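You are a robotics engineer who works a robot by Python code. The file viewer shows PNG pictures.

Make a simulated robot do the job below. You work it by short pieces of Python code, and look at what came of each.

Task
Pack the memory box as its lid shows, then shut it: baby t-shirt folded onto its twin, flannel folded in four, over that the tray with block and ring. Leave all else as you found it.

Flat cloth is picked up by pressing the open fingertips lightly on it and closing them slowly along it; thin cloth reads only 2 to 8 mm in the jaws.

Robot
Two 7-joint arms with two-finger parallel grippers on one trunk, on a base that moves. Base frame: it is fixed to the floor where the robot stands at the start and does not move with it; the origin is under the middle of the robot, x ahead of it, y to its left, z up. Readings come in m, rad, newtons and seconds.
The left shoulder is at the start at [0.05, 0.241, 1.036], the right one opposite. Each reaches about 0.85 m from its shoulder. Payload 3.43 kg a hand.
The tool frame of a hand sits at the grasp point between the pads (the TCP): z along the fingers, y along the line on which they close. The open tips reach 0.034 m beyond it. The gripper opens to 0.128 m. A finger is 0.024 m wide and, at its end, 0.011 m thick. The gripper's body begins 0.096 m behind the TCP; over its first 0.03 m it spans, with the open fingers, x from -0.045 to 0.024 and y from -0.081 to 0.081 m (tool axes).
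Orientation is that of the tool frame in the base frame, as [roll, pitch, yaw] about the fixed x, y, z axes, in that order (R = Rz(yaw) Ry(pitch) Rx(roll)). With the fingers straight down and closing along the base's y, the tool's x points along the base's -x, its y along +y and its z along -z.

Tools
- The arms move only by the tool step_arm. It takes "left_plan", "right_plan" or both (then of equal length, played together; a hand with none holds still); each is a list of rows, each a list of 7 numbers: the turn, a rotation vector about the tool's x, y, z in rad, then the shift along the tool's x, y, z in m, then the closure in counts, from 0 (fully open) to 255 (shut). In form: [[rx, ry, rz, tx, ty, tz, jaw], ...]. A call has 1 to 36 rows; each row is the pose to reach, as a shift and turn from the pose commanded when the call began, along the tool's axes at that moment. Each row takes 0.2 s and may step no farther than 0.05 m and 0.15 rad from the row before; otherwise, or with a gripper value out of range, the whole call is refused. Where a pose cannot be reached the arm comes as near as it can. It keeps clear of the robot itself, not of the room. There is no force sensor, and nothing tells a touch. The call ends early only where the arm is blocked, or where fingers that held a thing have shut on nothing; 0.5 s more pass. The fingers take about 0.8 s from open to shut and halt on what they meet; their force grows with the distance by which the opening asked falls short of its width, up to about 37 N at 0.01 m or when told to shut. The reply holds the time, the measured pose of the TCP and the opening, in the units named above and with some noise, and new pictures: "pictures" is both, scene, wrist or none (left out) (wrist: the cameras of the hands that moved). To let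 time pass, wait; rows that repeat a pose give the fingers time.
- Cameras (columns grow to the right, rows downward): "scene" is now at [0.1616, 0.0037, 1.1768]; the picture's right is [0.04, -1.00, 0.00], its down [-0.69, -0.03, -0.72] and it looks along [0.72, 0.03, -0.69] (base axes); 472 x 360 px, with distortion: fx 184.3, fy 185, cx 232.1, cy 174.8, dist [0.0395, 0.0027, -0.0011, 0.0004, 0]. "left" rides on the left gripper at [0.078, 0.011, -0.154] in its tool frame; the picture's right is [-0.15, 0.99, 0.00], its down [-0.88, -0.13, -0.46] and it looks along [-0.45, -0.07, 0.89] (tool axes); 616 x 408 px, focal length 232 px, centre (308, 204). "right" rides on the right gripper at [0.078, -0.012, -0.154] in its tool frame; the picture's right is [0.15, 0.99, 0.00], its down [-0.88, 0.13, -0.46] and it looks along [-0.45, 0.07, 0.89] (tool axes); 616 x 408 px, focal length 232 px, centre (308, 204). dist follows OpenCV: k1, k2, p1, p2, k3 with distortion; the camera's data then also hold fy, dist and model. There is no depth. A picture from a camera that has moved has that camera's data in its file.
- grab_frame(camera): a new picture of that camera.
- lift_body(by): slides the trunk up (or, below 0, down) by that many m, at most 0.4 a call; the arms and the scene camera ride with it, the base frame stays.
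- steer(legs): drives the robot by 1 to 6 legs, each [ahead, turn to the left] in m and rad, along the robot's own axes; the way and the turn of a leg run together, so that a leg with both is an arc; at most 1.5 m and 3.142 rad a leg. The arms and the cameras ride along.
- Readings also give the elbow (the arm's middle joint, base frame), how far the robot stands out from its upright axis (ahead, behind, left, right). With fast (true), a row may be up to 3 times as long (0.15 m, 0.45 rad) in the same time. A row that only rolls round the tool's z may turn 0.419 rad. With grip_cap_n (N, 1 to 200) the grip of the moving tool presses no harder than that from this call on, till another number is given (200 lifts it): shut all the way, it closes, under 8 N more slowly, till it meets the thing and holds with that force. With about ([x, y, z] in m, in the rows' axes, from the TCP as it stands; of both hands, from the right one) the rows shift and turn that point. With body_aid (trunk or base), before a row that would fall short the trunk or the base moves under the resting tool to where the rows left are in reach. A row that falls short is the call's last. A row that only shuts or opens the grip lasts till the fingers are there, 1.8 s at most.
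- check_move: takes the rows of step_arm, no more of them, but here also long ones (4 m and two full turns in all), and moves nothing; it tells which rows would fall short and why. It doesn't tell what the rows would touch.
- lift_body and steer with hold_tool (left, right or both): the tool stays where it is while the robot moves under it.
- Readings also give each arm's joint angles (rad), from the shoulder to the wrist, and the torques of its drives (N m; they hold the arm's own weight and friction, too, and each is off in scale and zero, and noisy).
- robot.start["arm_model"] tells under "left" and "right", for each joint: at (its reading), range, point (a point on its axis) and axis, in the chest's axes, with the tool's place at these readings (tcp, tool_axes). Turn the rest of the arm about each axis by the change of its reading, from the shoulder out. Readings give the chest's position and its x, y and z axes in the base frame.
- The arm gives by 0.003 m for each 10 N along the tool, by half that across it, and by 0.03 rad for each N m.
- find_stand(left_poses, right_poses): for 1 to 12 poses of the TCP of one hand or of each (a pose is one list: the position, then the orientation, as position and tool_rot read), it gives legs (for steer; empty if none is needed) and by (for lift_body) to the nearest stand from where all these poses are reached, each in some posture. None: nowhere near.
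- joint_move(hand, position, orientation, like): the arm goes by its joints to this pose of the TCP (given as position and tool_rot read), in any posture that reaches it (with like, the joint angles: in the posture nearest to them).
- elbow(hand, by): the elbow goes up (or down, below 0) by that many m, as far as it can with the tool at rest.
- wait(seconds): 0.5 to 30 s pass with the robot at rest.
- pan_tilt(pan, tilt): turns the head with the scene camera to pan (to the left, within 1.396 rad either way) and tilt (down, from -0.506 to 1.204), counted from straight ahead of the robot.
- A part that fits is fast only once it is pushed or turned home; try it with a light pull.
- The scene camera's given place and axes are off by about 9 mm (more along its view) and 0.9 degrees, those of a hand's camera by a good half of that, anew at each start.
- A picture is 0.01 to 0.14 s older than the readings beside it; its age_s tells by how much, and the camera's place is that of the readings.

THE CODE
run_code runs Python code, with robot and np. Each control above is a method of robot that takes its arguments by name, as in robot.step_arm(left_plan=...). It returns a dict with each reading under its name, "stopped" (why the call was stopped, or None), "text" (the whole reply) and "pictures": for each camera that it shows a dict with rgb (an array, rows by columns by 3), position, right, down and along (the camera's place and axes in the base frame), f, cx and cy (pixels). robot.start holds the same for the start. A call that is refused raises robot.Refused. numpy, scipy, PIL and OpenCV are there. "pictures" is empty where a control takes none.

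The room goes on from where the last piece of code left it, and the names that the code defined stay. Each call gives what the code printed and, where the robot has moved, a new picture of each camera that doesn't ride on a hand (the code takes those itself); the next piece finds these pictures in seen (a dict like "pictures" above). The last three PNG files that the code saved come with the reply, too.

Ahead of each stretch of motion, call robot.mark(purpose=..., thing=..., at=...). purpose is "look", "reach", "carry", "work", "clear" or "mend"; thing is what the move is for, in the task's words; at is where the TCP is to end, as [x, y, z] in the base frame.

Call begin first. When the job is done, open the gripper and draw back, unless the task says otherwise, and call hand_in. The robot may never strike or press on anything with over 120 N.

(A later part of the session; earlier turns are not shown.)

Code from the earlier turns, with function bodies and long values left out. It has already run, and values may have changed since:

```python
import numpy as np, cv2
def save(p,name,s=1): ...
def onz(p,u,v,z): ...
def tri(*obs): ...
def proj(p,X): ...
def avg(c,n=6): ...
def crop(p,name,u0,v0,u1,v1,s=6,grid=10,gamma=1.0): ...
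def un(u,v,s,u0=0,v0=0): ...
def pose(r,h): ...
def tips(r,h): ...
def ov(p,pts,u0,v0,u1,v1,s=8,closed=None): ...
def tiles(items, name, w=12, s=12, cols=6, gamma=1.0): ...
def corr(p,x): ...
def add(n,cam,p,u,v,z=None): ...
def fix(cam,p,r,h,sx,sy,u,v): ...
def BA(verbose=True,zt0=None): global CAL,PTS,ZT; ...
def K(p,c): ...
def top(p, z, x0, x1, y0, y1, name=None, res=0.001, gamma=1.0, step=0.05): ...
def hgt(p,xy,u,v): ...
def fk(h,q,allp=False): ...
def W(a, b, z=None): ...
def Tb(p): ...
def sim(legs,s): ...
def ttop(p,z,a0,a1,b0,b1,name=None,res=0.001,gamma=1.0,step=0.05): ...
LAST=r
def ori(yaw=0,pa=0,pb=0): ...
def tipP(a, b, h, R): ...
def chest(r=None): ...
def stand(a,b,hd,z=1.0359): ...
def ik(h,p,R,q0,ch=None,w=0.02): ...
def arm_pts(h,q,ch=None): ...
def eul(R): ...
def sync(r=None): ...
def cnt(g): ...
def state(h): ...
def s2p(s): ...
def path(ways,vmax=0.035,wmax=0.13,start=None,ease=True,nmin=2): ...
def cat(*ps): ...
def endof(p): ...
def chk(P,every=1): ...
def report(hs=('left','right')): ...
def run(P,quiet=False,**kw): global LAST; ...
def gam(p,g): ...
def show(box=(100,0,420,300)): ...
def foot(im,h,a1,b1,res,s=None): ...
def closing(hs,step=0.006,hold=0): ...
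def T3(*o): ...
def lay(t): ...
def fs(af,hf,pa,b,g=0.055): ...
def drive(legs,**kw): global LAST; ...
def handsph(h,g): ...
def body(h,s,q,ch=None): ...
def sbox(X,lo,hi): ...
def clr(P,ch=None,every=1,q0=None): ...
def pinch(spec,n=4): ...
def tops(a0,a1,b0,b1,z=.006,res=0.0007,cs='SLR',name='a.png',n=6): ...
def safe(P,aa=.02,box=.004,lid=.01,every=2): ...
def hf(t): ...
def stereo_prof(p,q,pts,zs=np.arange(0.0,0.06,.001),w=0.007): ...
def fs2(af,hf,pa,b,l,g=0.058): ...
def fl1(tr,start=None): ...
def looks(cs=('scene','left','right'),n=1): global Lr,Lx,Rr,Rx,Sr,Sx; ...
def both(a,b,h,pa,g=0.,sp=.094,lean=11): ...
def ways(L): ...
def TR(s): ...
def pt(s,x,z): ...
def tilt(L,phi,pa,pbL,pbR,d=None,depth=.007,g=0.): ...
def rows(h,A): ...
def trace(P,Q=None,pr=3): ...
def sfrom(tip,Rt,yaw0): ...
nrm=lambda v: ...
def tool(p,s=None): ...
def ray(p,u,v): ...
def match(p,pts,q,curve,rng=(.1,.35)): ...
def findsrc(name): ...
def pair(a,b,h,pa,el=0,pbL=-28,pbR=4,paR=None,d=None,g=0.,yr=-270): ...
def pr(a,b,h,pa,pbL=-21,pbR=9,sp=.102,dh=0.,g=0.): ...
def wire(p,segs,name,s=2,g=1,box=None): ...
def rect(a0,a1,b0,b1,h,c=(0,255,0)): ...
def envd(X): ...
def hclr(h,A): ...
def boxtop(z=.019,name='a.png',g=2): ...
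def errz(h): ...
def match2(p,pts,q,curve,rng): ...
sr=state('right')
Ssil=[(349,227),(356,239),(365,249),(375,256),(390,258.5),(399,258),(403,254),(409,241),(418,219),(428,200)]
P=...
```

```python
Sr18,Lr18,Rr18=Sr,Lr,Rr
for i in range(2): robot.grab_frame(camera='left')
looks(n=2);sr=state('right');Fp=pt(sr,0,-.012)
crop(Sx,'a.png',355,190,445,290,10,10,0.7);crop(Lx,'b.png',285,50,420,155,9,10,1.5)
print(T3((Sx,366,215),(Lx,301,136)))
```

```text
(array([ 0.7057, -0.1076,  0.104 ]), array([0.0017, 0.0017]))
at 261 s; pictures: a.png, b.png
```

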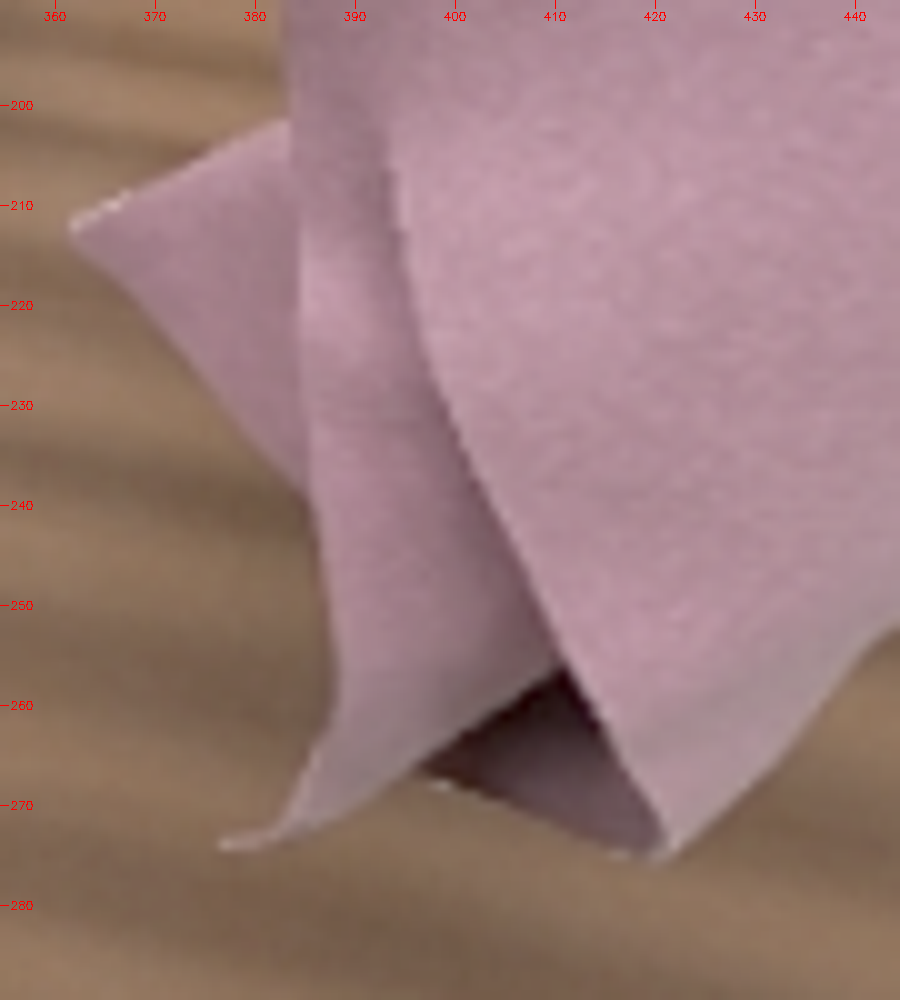

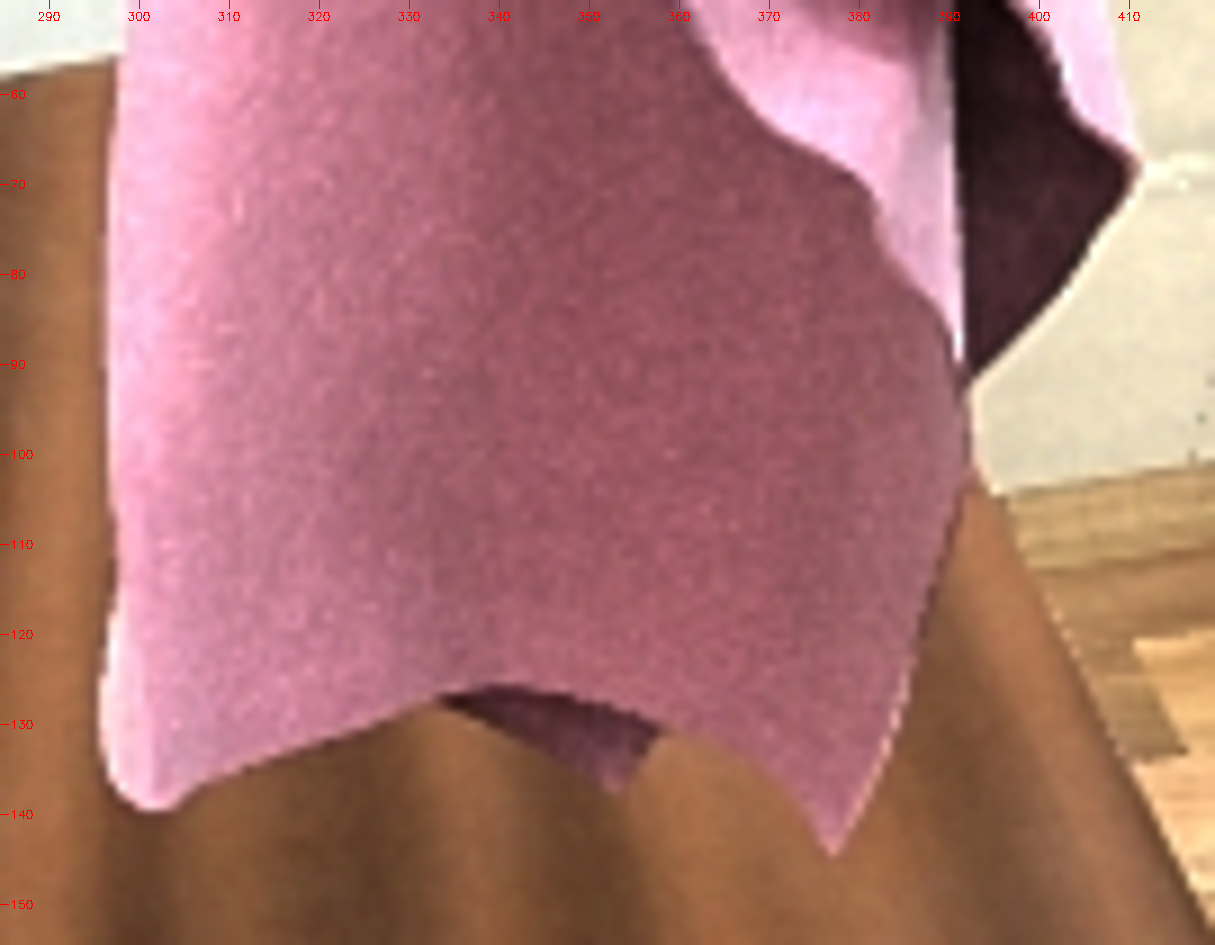

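```python
def tipS(p,box):
    u0,v0,u1,v1=box;r=p['rgb'][v0:v1,u0:u1].astype(float);m=(r[...,2]>r[...,1]*1.0)&(r[...,0]>r[...,1]*1.12)
    ys,xs=np.nonzero(m);k=xs.argmin();return xs[k]+u0,ys[xs<=xs[k]+0].mean()+v0
for i in range(14):
    p=robot.grab_frame(camera='scene')['pictures']['scene'];print(tipS(p,(350,200,385,232)),end=' ')
looks(n=1)
crop(Sx,'a.png',350,190,400,250,14,5,0.7);crop(Lx,'b.png',285,80,350,155,12,5,1.5)
```

```text
(np.int64(363), np.float64(213.0)) (np.int64(363), np.float64(213.0)) (np.int64(363), np.float64(213.5)) (np.int64(363), np.float64(213.0)) (np.int64(363), np.float64(213.0)) (np.int64(363), np.float64(213.0)) (np.int64(363), np.float64(213.0)) (np.int64(363), np.float64(213.5)) (np.int64(363), np.float64(213.5)) (np.int64(363), np.float64(213.0)) (np.int64(363), np.float64(213.0)) (np.int64(363), np.float64(213.0)) (np.int64(363), np.float64(213.5)) (np.int64(363), np.float64(213.0))
at 261 s; pictures: a.png, b.png
```

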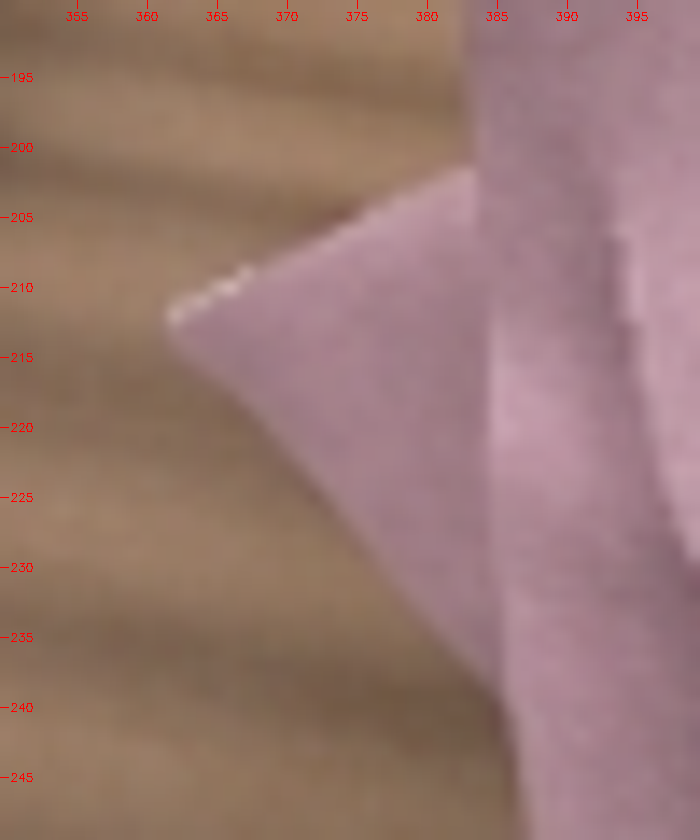

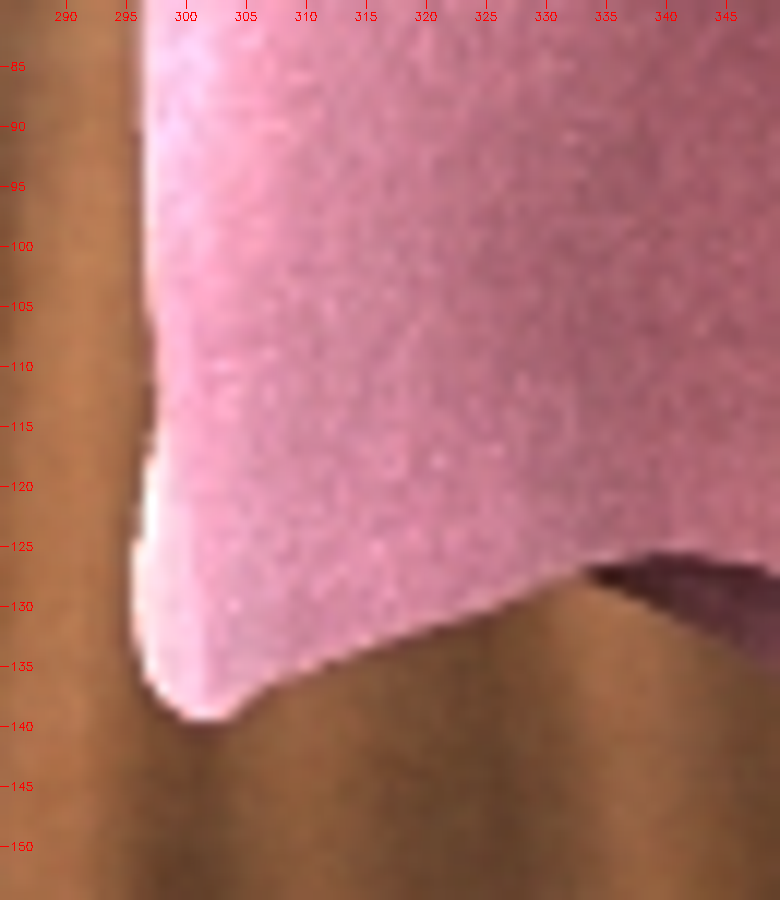

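```python
N,e=T3((Sx,361.5,212.5),(Lx,300.5,139));print(N,e,np.linalg.norm(N-Fp))
sr=state('left')
print('fold');match(Sx,[(367,209),(374,205.5),(382,201.7)],Lx,[(299,137),(298.5,125),(298.5,110),(298,80),(298.5,50)],(.3,.6))
print('edge');match(Sx,[(365,216.5),(370,222),(376,229.5),(383,237)],Lx,[(302,139),(307,136),(320,131.5),(333,127),(342,125.5),(358,130)],(.3,.6))
```

```text
[ 0.7064 -0.0983  0.1077] [0.0011 0.0011] 0.23592518071086546
fold
(367, 209) -> [298.8 130.9] err 0.1 [ 0.7074 -0.1024  0.1174] tool [ 0.0307 -0.0074  0.088 ]
(374, 205.5) -> [298.6 117.4] err 0.2 [ 0.7051 -0.1056  0.1323] tool [ 0.0454 -0.0051  0.0841]
(382, 201.7) -> [298.2 102.5] err 0.3 [ 0.7028 -0.1094  0.1473] tool [ 0.0605 -0.0028  0.0807]
edge
(365, 216.5) -> [314.1 133.6] err 0.1 [ 0.6905 -0.0944  0.1168] tool [0.0265 0.0095 0.0812]
(370, 222) -> [320.  131.5] err 0.1 [ 0.6835 -0.102   0.1125] tool [0.0262 0.0165 0.0899]
(376, 229.5) -> [330.3 127.8] err 0.1 [ 0.671  -0.1077  0.1112] tool [0.0276 0.029  0.0956]
(383, 237) -> [335.1 126.6] err 0.0 [ 0.6641 -0.1198  0.1028] tool [0.0256 0.0359 0.1102]
at 261 s; pictures: none, as the robot has not moved
```

```python
P=path({'right':[(.645,-.125,.32,-220,-22,31,0)],'left':[(.69,-.012,.125,90,0,-66,.045)]},vmax=.02,wmax=.11)
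if safe(P):
    run(P)
    for i in range(8): robot.grab_frame(camera='left')
    looks(n=1)
    crop(Sx,'a.png',300,170,440,300,7,10,0.7);crop(Lx,'b.png',260,60,420,200,7,10,1.5)
```

```text
min arm-arm 0.202@0 box 0.068@0 lid 0.278@0 wall 0.296@9 ikerr 0.0001@9
every row is in reach
t 263.3 rows 10 wall 5.5 chest z 1.0363 []
right tip [ 0.6448 -0.1255  0.3203] err [-0.0002 -0.0005  0.0003] rot 0.001 gap 0.0025 q [2.381, 1.077, -1.737, 1.604, -0.426, 1.934, 1.714] tq [8.48, -6.89, 4.88, -3.29] elb [ 0.5339 -0.4103  1.153 ]
left tip [ 0.6906 -0.0117  0.1259] err [0.0006 0.0002 0.0011] rot 0.004 gap 0.0446 q [1.672, 0.653, -1.756, 2.065, 2.272, -0.367, 2.382] tq [11.36, -0.46, 6.55, 0.2] elb [0.5982 0.5168 1.059 ]
at 263 s; pictures: scene, a.png, b.png
```

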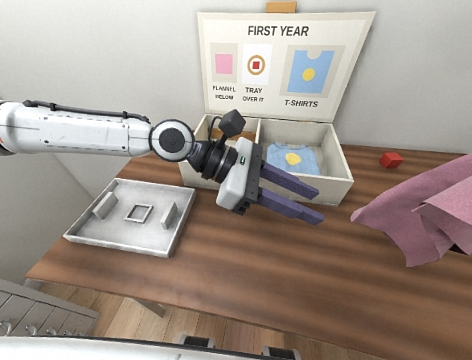

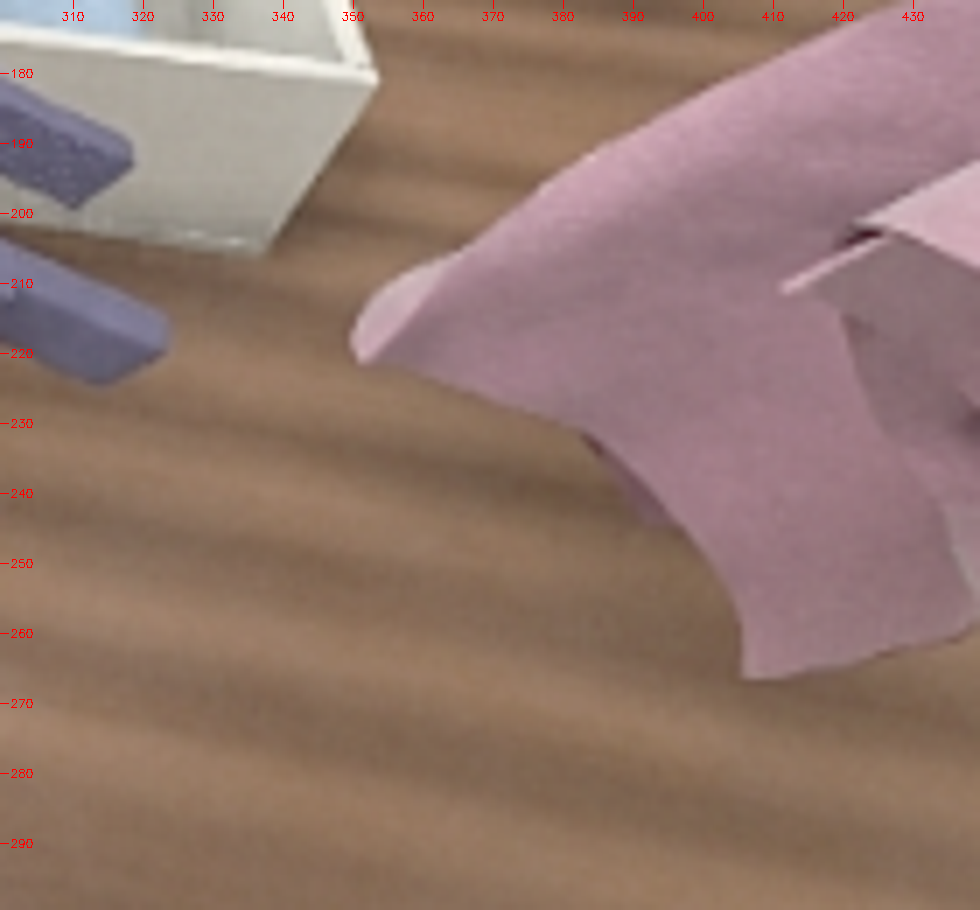

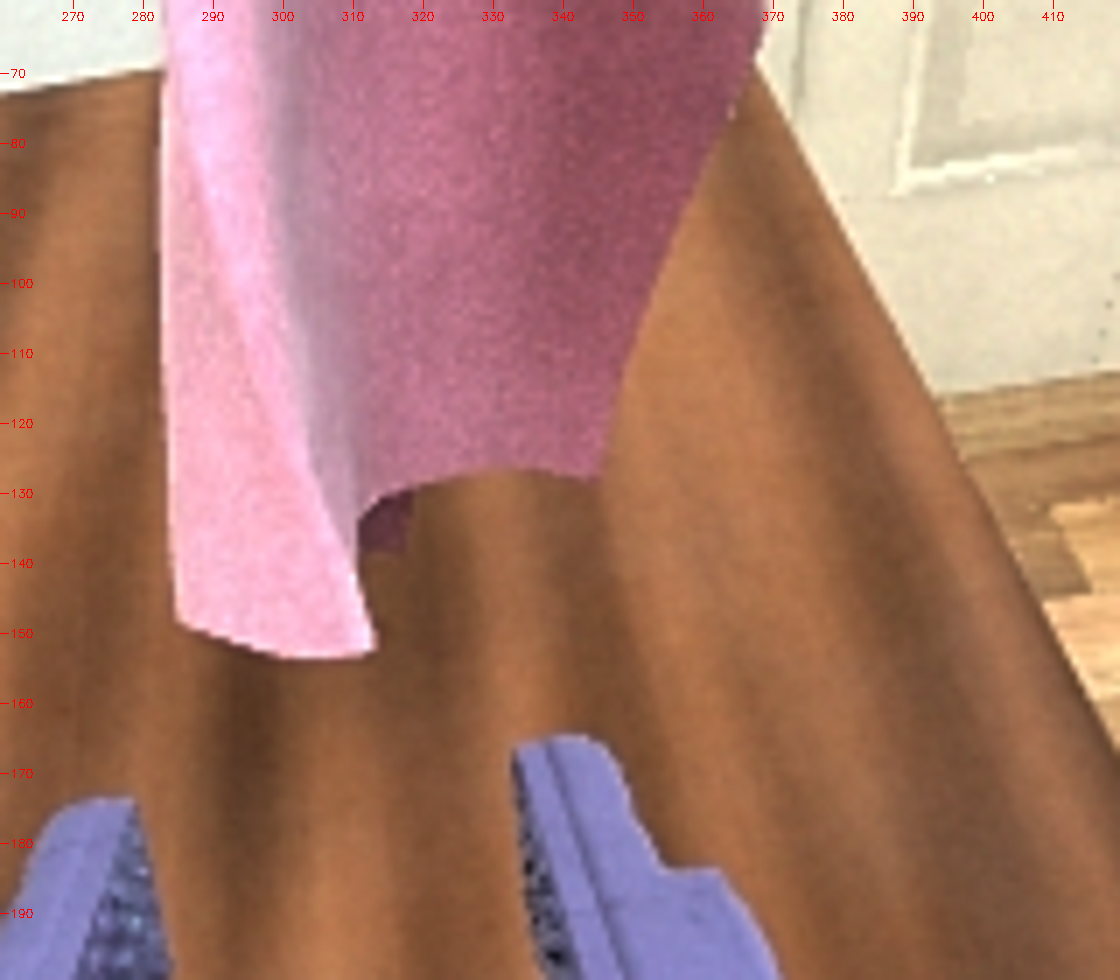

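```python
looks(n=1);sr=state('left')
crop(Sx,'a.png',342,195,392,240,16,5,0.7);crop(Lx,'b.png',275,105,335,160,14,5,1.5)
N,e=T3((Sx,351.3,221.5),(Lx,313.3,152));print(N,e)
print('fold');match(Sx,[(355,218),(360,212.5),(366,205.5)],Lx,[(313.3,152),(307,135),(301,120),(294,100),(287,75)],(.3,.6))
print('I edge');match(Sx,[(356,222),(363,224.5),(372,227.5),(382,230.5)],Lx,[(313.3,152),(310.5,142),(311,134),(316,130),(330,126.5)],(.3,.6))
print('O edge');match(Lx,[(306,153.5),(298,153),(291,151),(285,149)],Sx,[(351.3,221.5),(349.7,218),(351,214),(356,210)],(.2,.4))
```

```text
[ 0.6837 -0.0757  0.1067] [0.001 0.001]
fold
(355, 218) -> [311.  145.8] err 0.3 [ 0.6857 -0.0782  0.1145] tool [0.0173 0.0043 0.0648]
(360, 212.5) -> [306.6 133.7] err 0.2 [ 0.6885 -0.0808  0.1284] tool [0.0311 0.0015 0.0614]
(366, 205.5) -> [300.6 118.6] err 0.1 [ 0.692  -0.0835  0.1447] tool [ 0.0471 -0.002   0.0573]
I edge
(356, 222) -> [312.7 149.7] err 0.2 [ 0.6846 -0.0837  0.1046] tool [0.0106 0.0054 0.0738]
(363, 224.5) -> [311.5 146.2] err 0.1 [ 0.6858 -0.098   0.0988] tool [0.011  0.0042 0.0892]
(372, 227.5) -> [310.6 141.4] err 0.1 [ 0.6865 -0.1155  0.0927] tool [0.0126 0.0035 0.1077]
(382, 230.5) -> [317.5 129.6] err 0.1 [ 0.6763 -0.1224  0.1034] tool [0.0252 0.0137 0.1096]
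O edge
(306, 153.5) -> [350.2 216.5] err 0.0 [ 0.6922 -0.0748  0.108 ] tool [ 0.01   -0.0022  0.0642]
(298, 153) -> [351.6 213.5] err 0.1 [ 0.7012 -0.0804  0.1057] tool [ 0.0102 -0.0112  0.0703]
(291, 151) -> [354.5 211.1] err 0.1 [ 0.7095 -0.0884  0.1035] tool [ 0.0115 -0.0195  0.0786]
(285, 149) -> [356.8 208.7] err 1.5 [ 0.7166 -0.0945  0.1029] tool [ 0.0133 -0.0266  0.0843]
at 264 s; pictures: a.png, b.png
```

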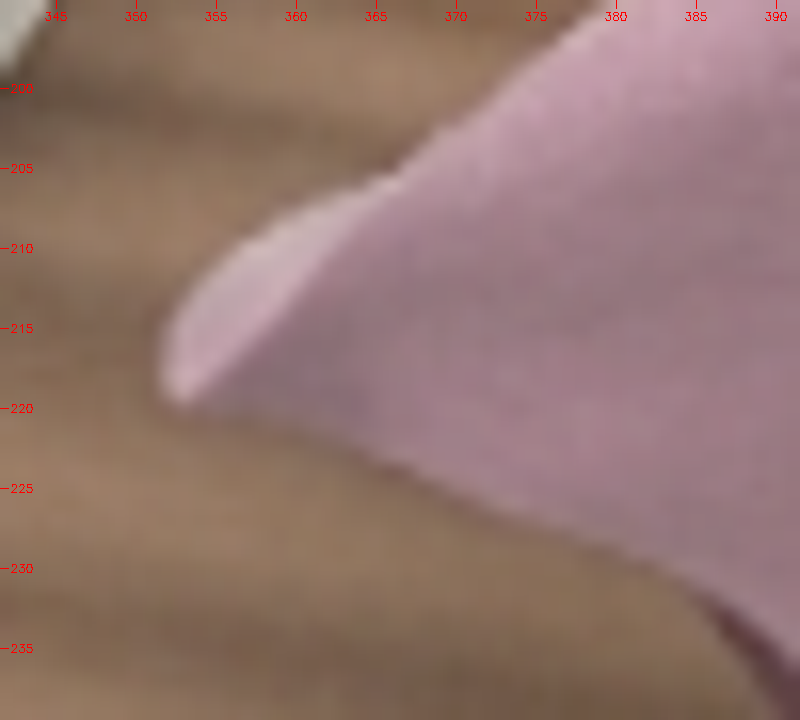

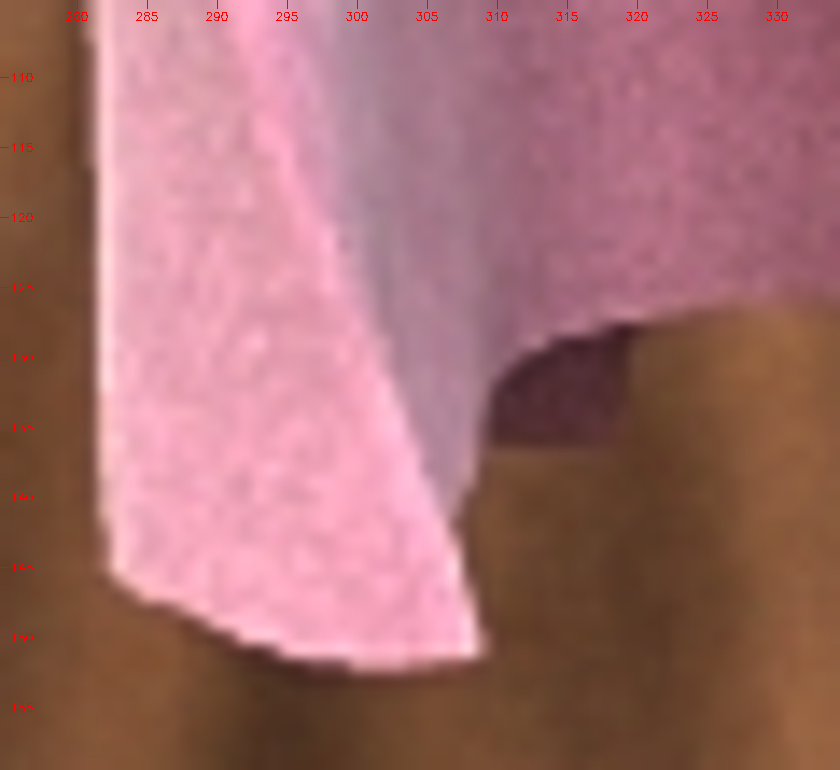

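```python
N,e=T3((Sx,352.7,219.5),(Lx,309,151));print(N,e)
u=nrm([.2,-.2,.96]);z=np.array([.42,-.86,-.28]);z=nrm(z-u*(u@z));x=u;y=np.cross(z,x)
G=sfrom(N+z*.018+u*.006,np.c_[x,y,z],100);print(G)
pre=G.copy();pre[:3]-=z*.035
P=path({'left':[tuple(np.r_[pre,.045]),tuple(np.r_[G,.045])]},vmax=.02,wmax=.12)
trace(P)
if safe(P):
    robot.mark(purpose='mend',thing='flannel',at=[float(x) for x in s2p(G)[0]])
    run(P)
    looks(n=1)
    crop(Sx,'a.png',300,170,440,300,7,10,0.7);crop(Lx,'b.png',250,100,370,220,8,10,1.5)
```

```text
[ 0.6884 -0.0791  0.1065] [0.0008 0.0008]
[  0.6972  -0.0959   0.1074 121.3522  32.7419 -66.8355]
0 {'left': ([1.71, 0.65, -1.8, 2.1, 2.24, -0.3, 2.43], np.float64(0.0001))}
3 {'left': ([2.12, 0.47, -2.26, 2.27, 2.27, 0.27, 2.69], np.float64(0.0))}
6 {'left': ([2.19, 0.2, -2.35, 2.38, 2.63, 0.76, 2.6], np.float64(0.0))}
9 {'left': ([2.12, 0.02, -2.29, 2.26, 2.77, 0.88, 2.58], np.float64(0.0))}
min arm-arm 0.165@10 box 0.072@10 lid 0.290@0 wall 0.296@0 ikerr 0.0002@4
every row is in reach
t 266.6 rows 11 wall 5.7 chest z 1.0367 []
left tip [ 0.6975 -0.0958  0.1077] err [0.0004 0.0002 0.0003] rot 0.002 gap 0.0446 q [2.061, 0.04, -2.248, 2.234, 2.796, 0.843, 2.501] tq [9.21, 2.92, 4.4, -1.34] elb [0.6349 0.3438 1.172 ]
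at 267 s; pictures: scene, a.png, b.png
```

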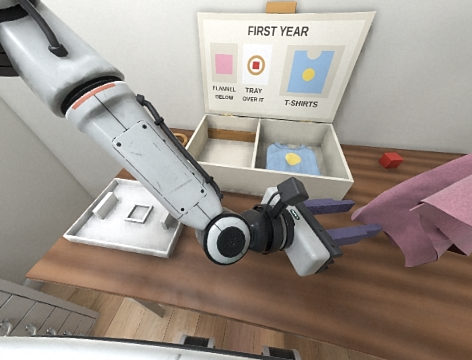

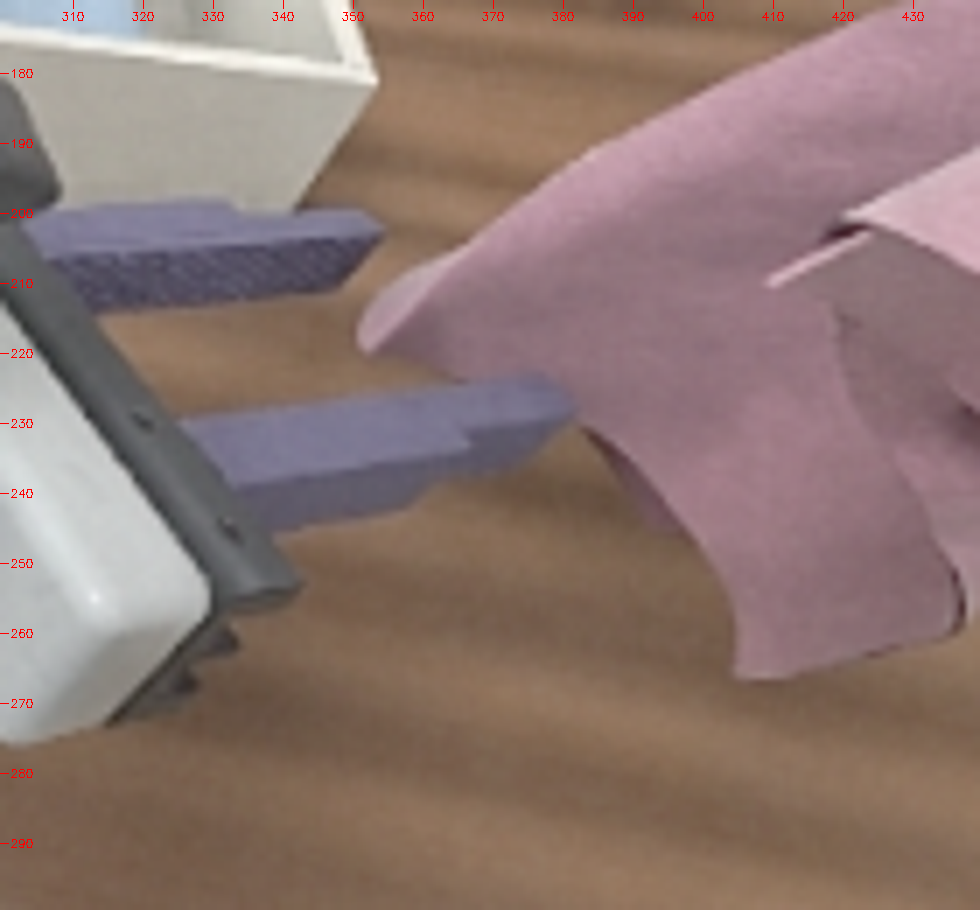

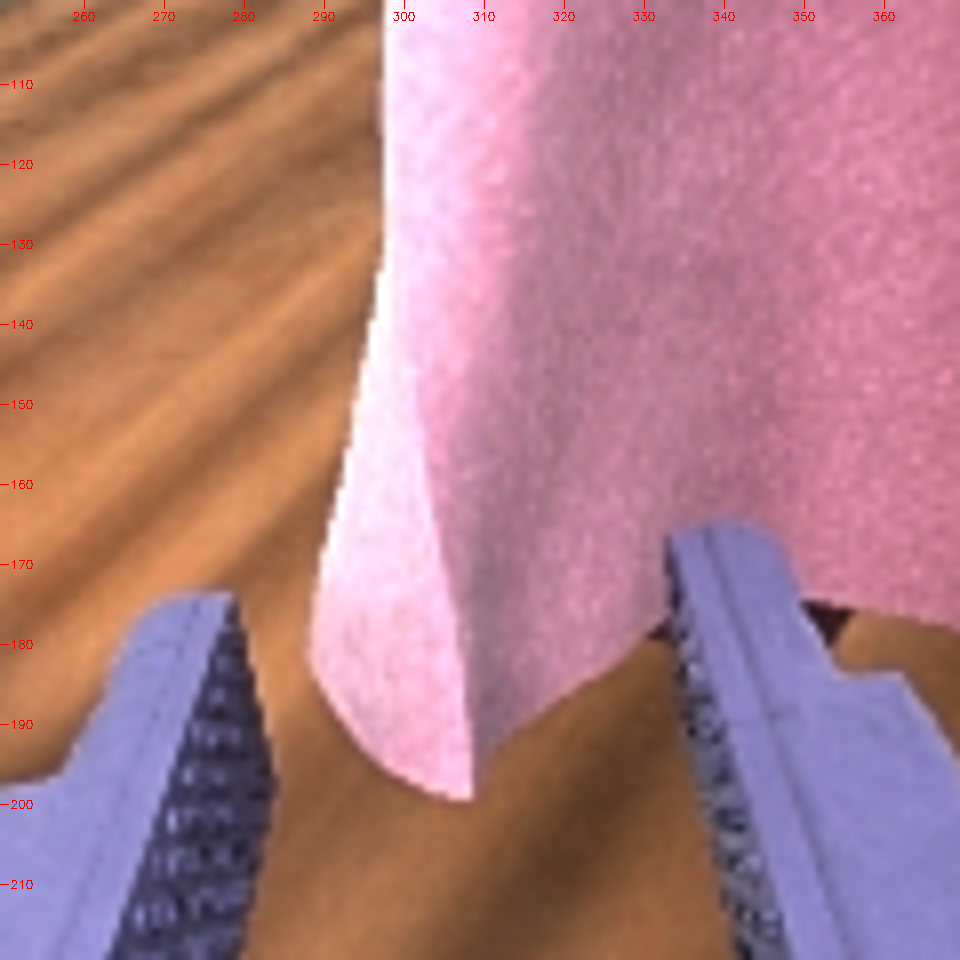

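```python
G2=G.copy();G2[:3]+=u*.002
run({'left':np.array([np.r_[G2,.03],np.r_[G2,.014],np.r_[G2,0]])})
P=path({'right':[(.66,-.115,.295,-175,-12,20,0),(.685,-.095,.235,-125,0,10,0),(.70,-.075,.18,-90,10,8,0)],
        'left':[(.692,-.035,.12,110,24,-55,0),(.70,.07,.145,98,14,-32,0),(.70,.148,.18,90,10,-8,0)]},vmax=.03,wmax=.135)
print(np.round([np.linalg.norm(pt(r,0,-.012)-pt(l,0,-.012)) for l,r in zip(P['left'],P['right'])],3));trace(P,pr=4)
if 0.0015<LAST['left_finger_gap']<.011 and safe(P):
    robot.mark(purpose='mend',thing='flannel',at=[float(x) for x in s2p(P['left'][-1])[0]])
    run(P)
    show((150,80,430,320))
```

```text
t 268.0 rows 3 wall 3.0 chest z 1.0367 []
left tip [ 0.6978 -0.0962  0.1097] err [0.0002 0.0001 0.0004] rot 0.002 gap 0.0025 q [2.066, 0.042, -2.243, 2.234, 2.8, 0.84, 2.501] tq [9.22, 2.71, 4.68, -0.97] elb [0.6339 0.3437 1.173 ]
[0.225 0.223 0.22  0.216 0.212 0.209 0.205 0.202 0.199 0.196 0.194 0.194 0.194 0.196 0.199 0.203 0.208 0.215 0.222 0.226]
0 {'right': ([2.38, 1.07, -1.73, 1.61, -0.44, 1.93, 1.67], np.float64(0.0001)), 'left': ([2.08, 0.05, -2.25, 2.24, 2.81, 0.83, 2.5], np.float64(0.0001))}
4 {'right': ([2.34, 1.03, -1.63, 1.66, -0.56, 1.93, 1.26], np.float64(0.0)), 'left': ([2.28, 0.12, -2.28, 2.3, 2.84, 0.61, 2.49], np.float64(0.0001))}
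8 {'right': ([2.29, 1.0, -1.54, 1.76, -0.71, 1.91, 0.82], np.float64(0.0)), 'left': ([2.49, 0.23, -2.33, 2.3, 2.83, 0.25, 2.5], np.float64(0.0))}
12 {'right': ([2.21, 0.97, -1.48, 1.89, -0.87, 1.85, 0.4], np.float64(0.0)), 'left': ([2.67, 0.31, -2.37, 2.21, 2.8, -0.23, 2.47], np.float64(0.0))}
16 {'right': ([2.12, 0.97, -1.44, 2.06, -1.04, 1.75, -0.01], np.float64(0.0)), 'left': ([2.81, 0.27, -2.38, 2.05, 2.77, -0.68, 2.42], np.float64(0.0))}
min arm-arm 0.059@19 box 0.093@0 lid 0.303@4 wall 0.287@4 ikerr 0.0002@12
every row is in reach
t 272.7 rows 20 wall 14.7 chest z 1.0365 []
right tip [ 0.6997 -0.0748  0.1797] err [-0.0004  0.0001 -0.0004] rot 0.006 gap 0.0025 q [2.094, 0.984, -1.461, 2.175, -1.15, 1.658, -0.234] tq [9.0, -3.62, 4.68, -4.06] elb [ 0.578  -0.3905  1.132 ]
left tip [0.7001 0.1478 0.1808] err [ 0.0002 -0.0001  0.0007] rot 0.005 gap 0.0025 q [2.642, 0.377, -2.126, 1.944, 2.409, -1.082, 2.66] tq [7.89, 0.44, 3.45, -4.89] elb [0.4975 0.4336 1.29  ]
at 273 s; pictures: scene, a.png, b.png, c.png
```

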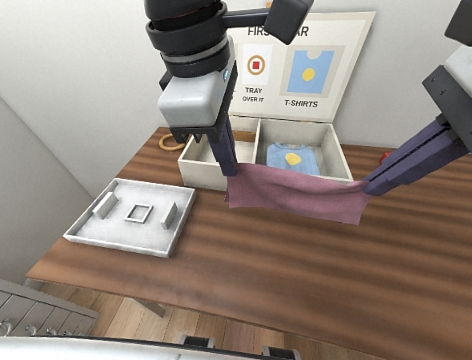

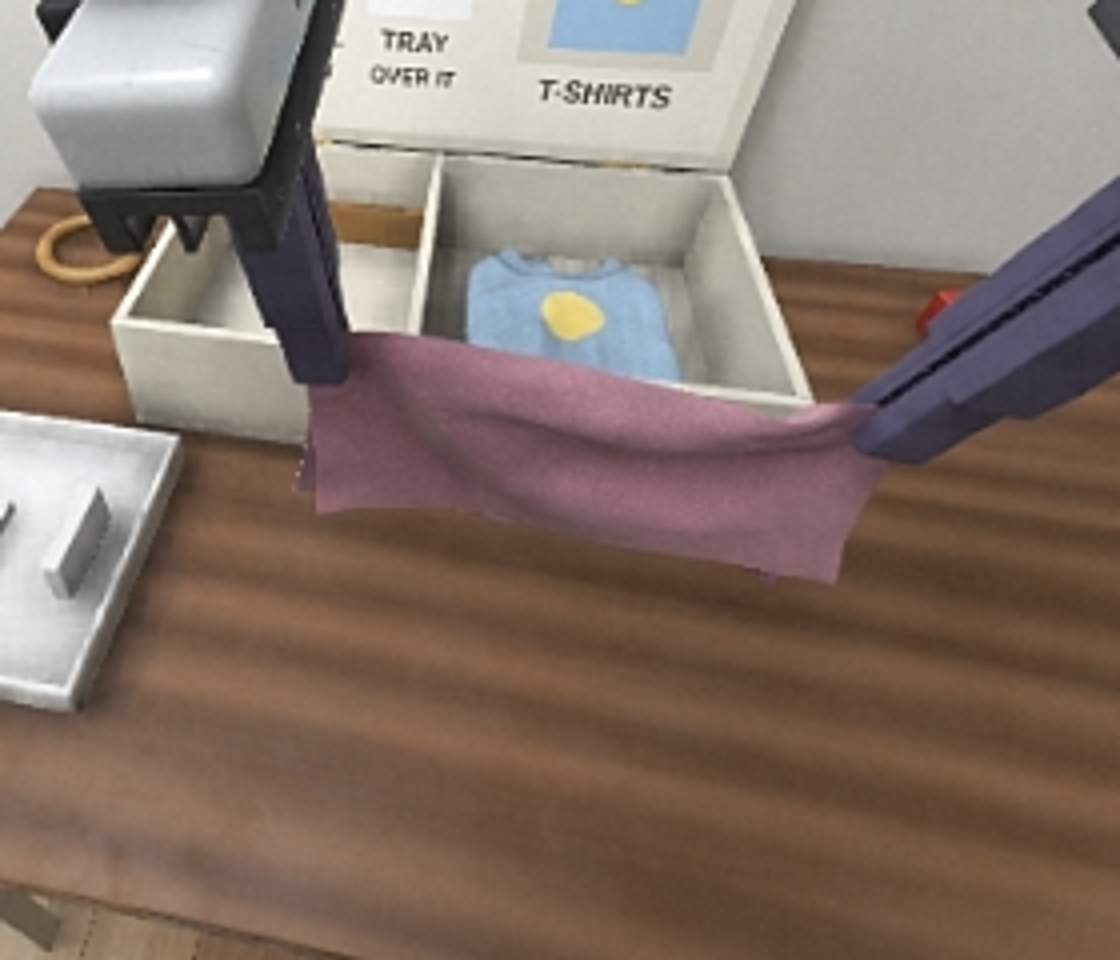

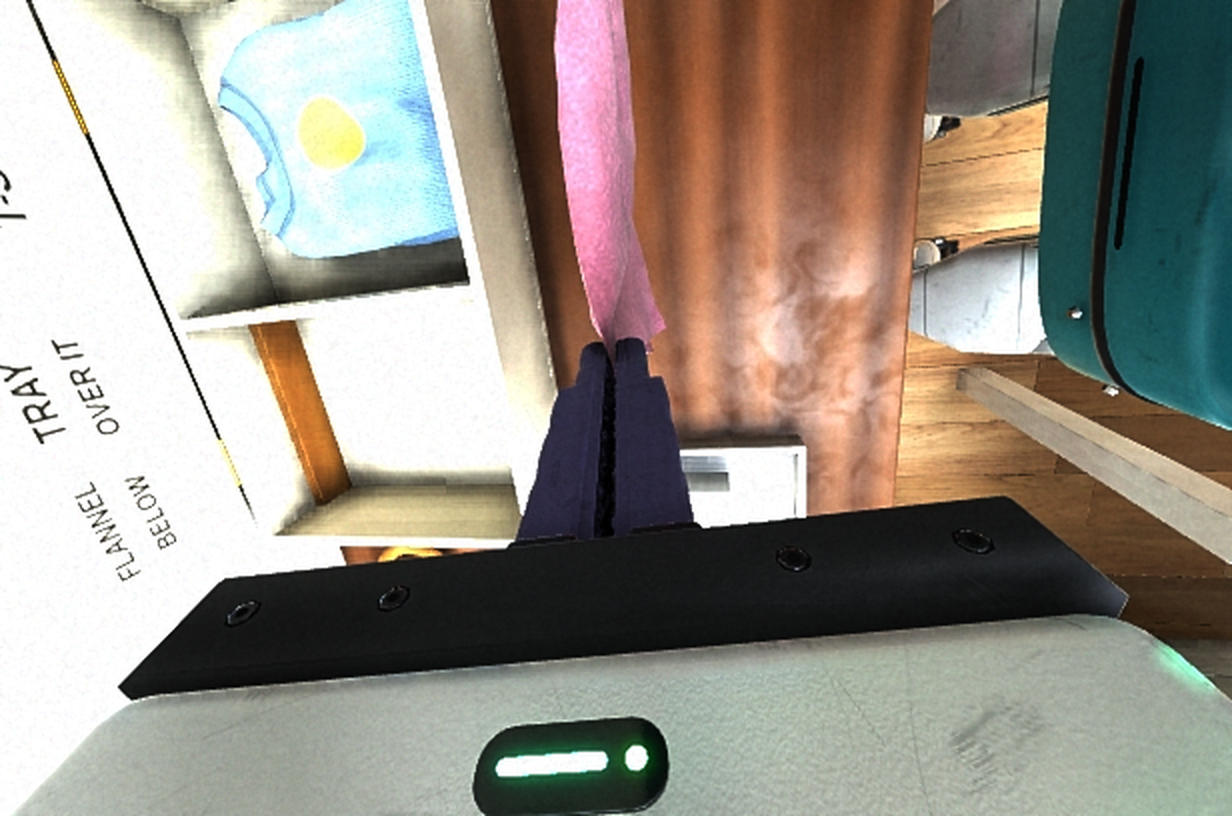

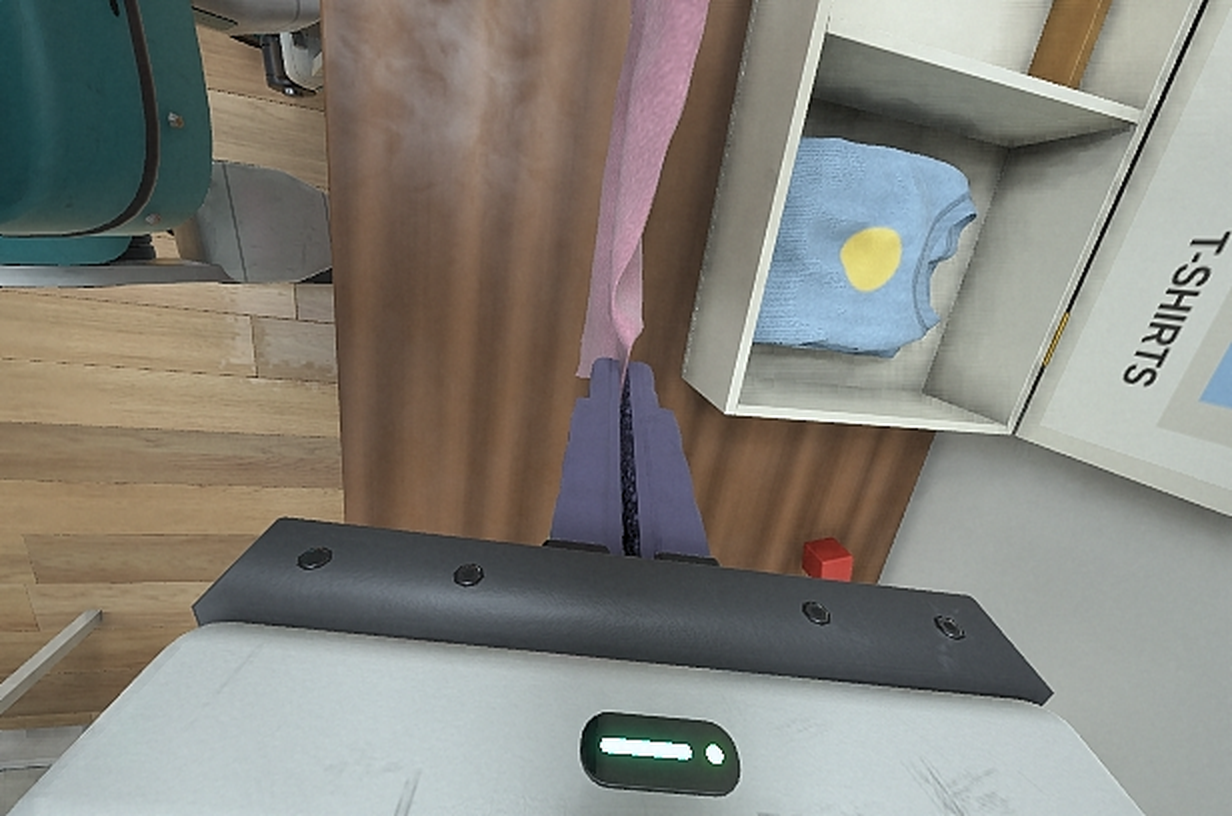

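```python
def st(a,h,pa,sp=.236,bc=.04,lean=4,g=0.):
    return {'left':(a,bc+sp/2,h,90,pa,-lean,g),'right':(a,bc-sp/2,h,-90,pa,lean,g)}
P=path(ways([st(.765,.145,28,.234,lean=5)]),vmax=.025)
if safe(P): run(P)
for i in range(4): robot.grab_frame(camera='left')
looks(n=2)
crop(Sx,'a.png',200,135,370,220,8,10,0.7);crop(Lx,'b.png',270,0,380,200,6,10,2);crop(Rx,'c.png',250,0,360,210,6,10,.8)
```

```text
min arm-arm 0.047@4 box 0.057@4 lid 0.281@4 wall 0.326@4 ikerr 0.0002@4
every row is in reach
t 274.9 rows 5 wall 4.8 chest z 1.0365 []
left tip [0.7651 0.1565 0.1457] err [ 0.0002 -0.0002  0.0007] rot 0.009 gap 0.0025 q [2.71, 0.253, -2.3, 2.091, 2.021, -0.73, 2.932] tq [7.97, 1.93, 2.46, -4.85] elb [0.4893 0.3975 1.307 ]
right tip [ 0.765  -0.0761  0.1451] err [-0.      0.0007  0.    ] rot 0.007 gap 0.0025 q [2.011, 0.998, -1.539, 2.33, -1.593, 1.532, -0.148] tq [8.4, -1.61, 4.73, -3.38] elb [ 0.5832 -0.392   1.116 ]
at 275 s; pictures: scene, a.png, b.png, c.png
```

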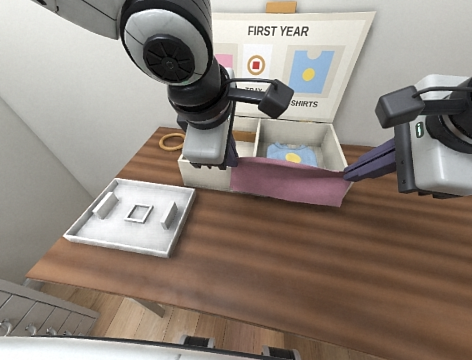

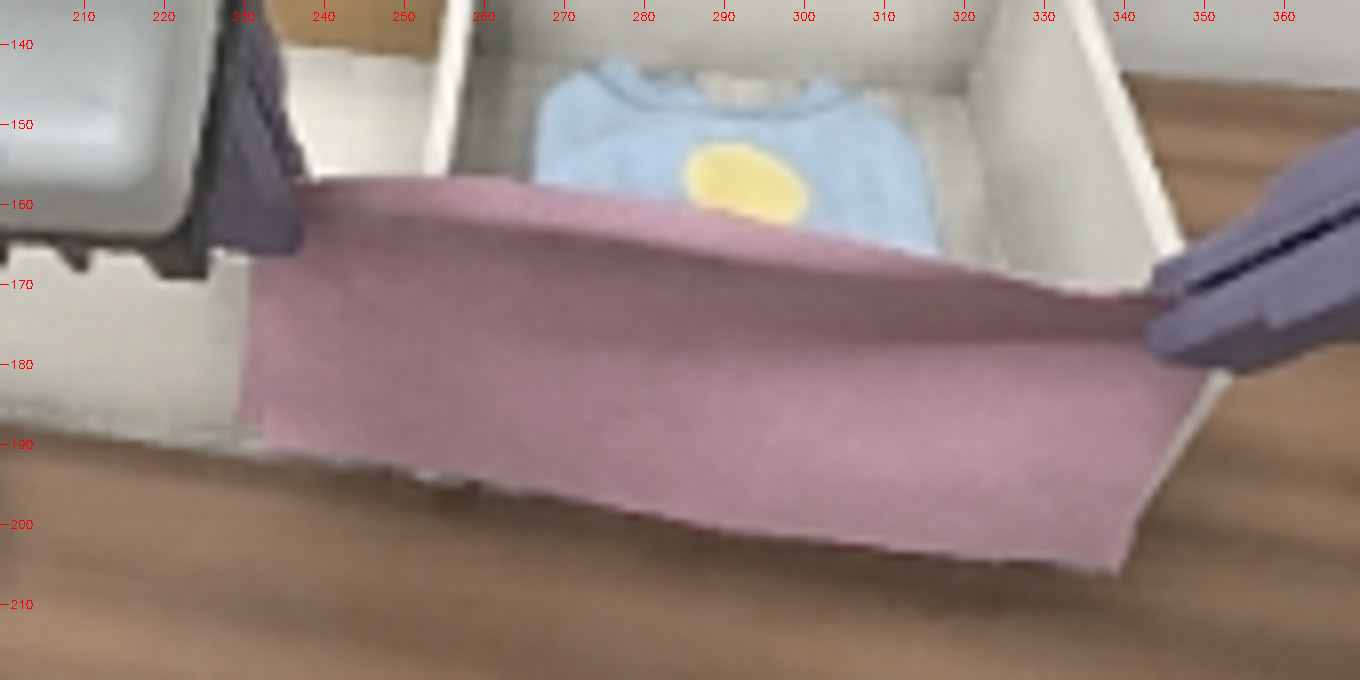

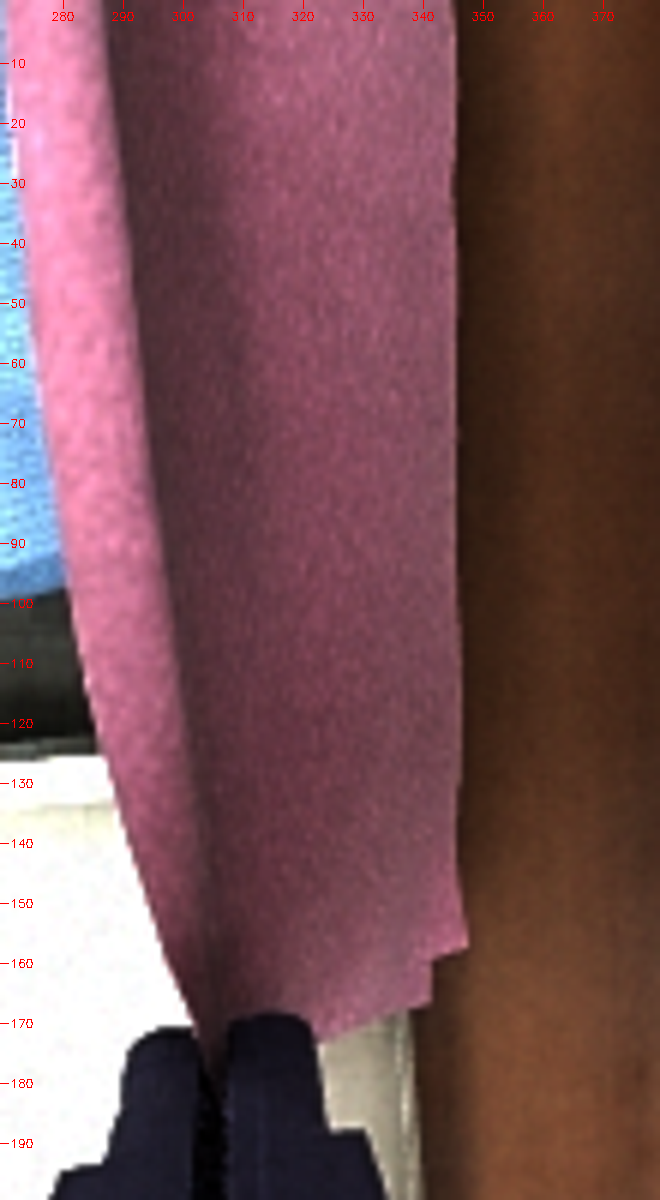

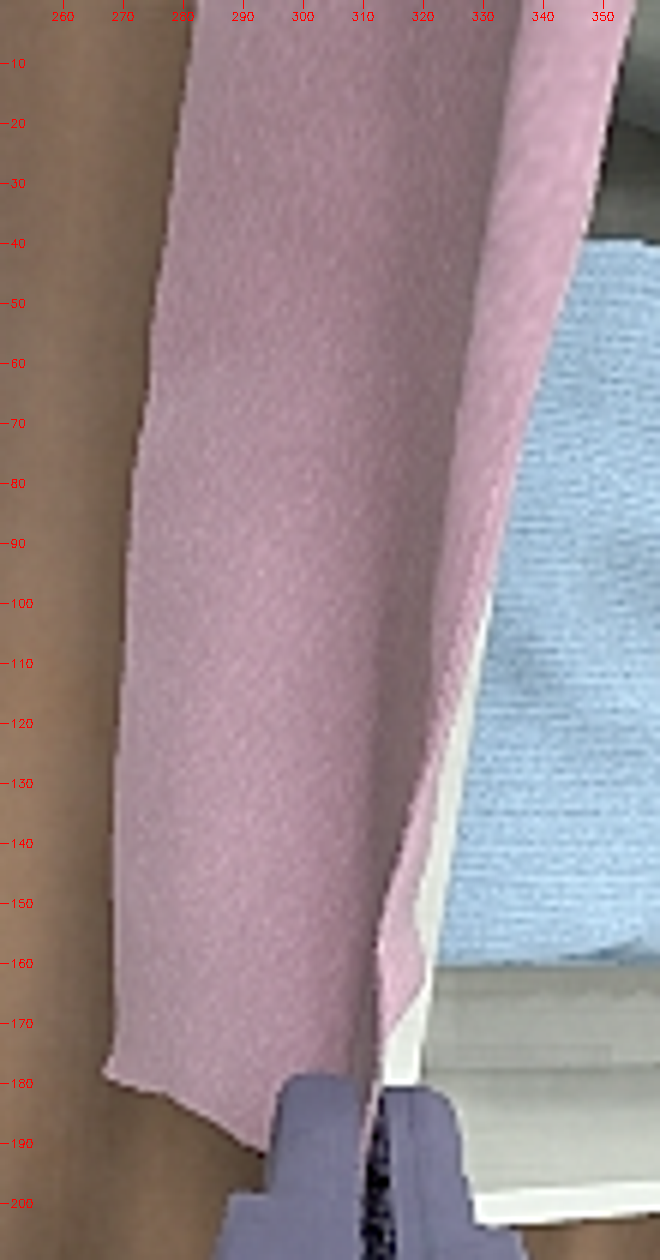

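```python
def st(a,h,pa,sp=.233,bc=.04,lean=5,g=0.,yl=90):
    return {'left':(a,bc+sp/2,h,yl,pa,-lean,g),'right':(a,bc-sp/2,h,-90,pa,lean,g)}
P=path(ways([st(.772,.118,28),st(.752,.095,28),st(.715,.062,28),st(.683,.033,28),st(.660,.012,28)]),vmax=.02)
trace(P,pr=2)
if safe(P):
    robot.mark(purpose='mend',thing='flannel',at=[float(x) for x in s2p(P['left'][-1])[0]])
    run(P)
    tops(0.60,0.82,-0.11,0.19,z=.004,res=.0006,n=1,name='a.png');crop(Lx,'b.png',180,0,380,220,5,10,2);crop(Rx,'c.png',260,0,460,220,5,10,.8)
```

```text
0 {'left': ([2.7, 0.23, -2.32, 2.09, 2.0, -0.71, 2.96], np.float64(0.0)), 'right': ([1.99, 1.0, -1.55, 2.33, -1.62, 1.52, -0.15], np.float64(0.0002))}
2 {'left': ([2.77, 0.07, -2.45, 2.14, 2.05, -0.49, 2.98], np.float64(0.0)), 'right': ([1.93, 1.01, -1.6, 2.38, -1.71, 1.48, -0.1], np.float64(0.0))}
4 {'left': ([2.9, -0.13, -2.54, 2.26, 2.19, -0.24, 2.98], np.float64(0.0001)), 'right': ([1.89, 1.03, -1.62, 2.49, -1.78, 1.48, -0.0], np.float64(0.0032))}
6 {'left': ([2.95, -0.25, -2.55, 2.33, 2.28, -0.11, 2.98], np.float64(0.0086)), 'right': ([1.67, 0.98, -1.47, 2.49, -1.82, 1.58, 0.02], np.float64(0.0296))}
8 {'left': ([2.95, -0.36, -2.55, 2.38, 2.35, 0.01, 2.98], np.float64(0.0221)), 'right': ([1.39, 0.9, -1.28, 2.49, -1.92, 1.73, 0.03], np.float64(0.0541))}
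10 {'left': ([2.95, -0.38, -2.55, 2.42, 2.36, 0.06, 2.98], np.float64(0.0304)), 'right': ([1.17, 0.81, -1.14, 2.49, -2.02, 1.86, 0.02], np.float64(0.0676))}
min arm-arm 0.046@2 box 0.029@2 lid 0.276@0 wall 0.322@0 ikerr 0.0676@10
left hand would fall short: row 7, 8, 9, 10, 11 (row 7: joint 1, 3, 7 at its end (1 is at the shoulder); short by 0.01 m and 0.0 rad; another posture of the arm reaches the last pose; with body_aid the robot looks for a place from which the rows are in reach)
right hand would fall short: row 6, 7, 8, 9, 10, 11 (row 6: joint 4 at its end (1 is at the shoulder); short by 0.018 m and 0.0 rad; the last pose is in reach with the trunk moved by -0.2 m; with body_aid the robot looks for a place from which the rows are in reach)
at 276 s; pictures: scene
```

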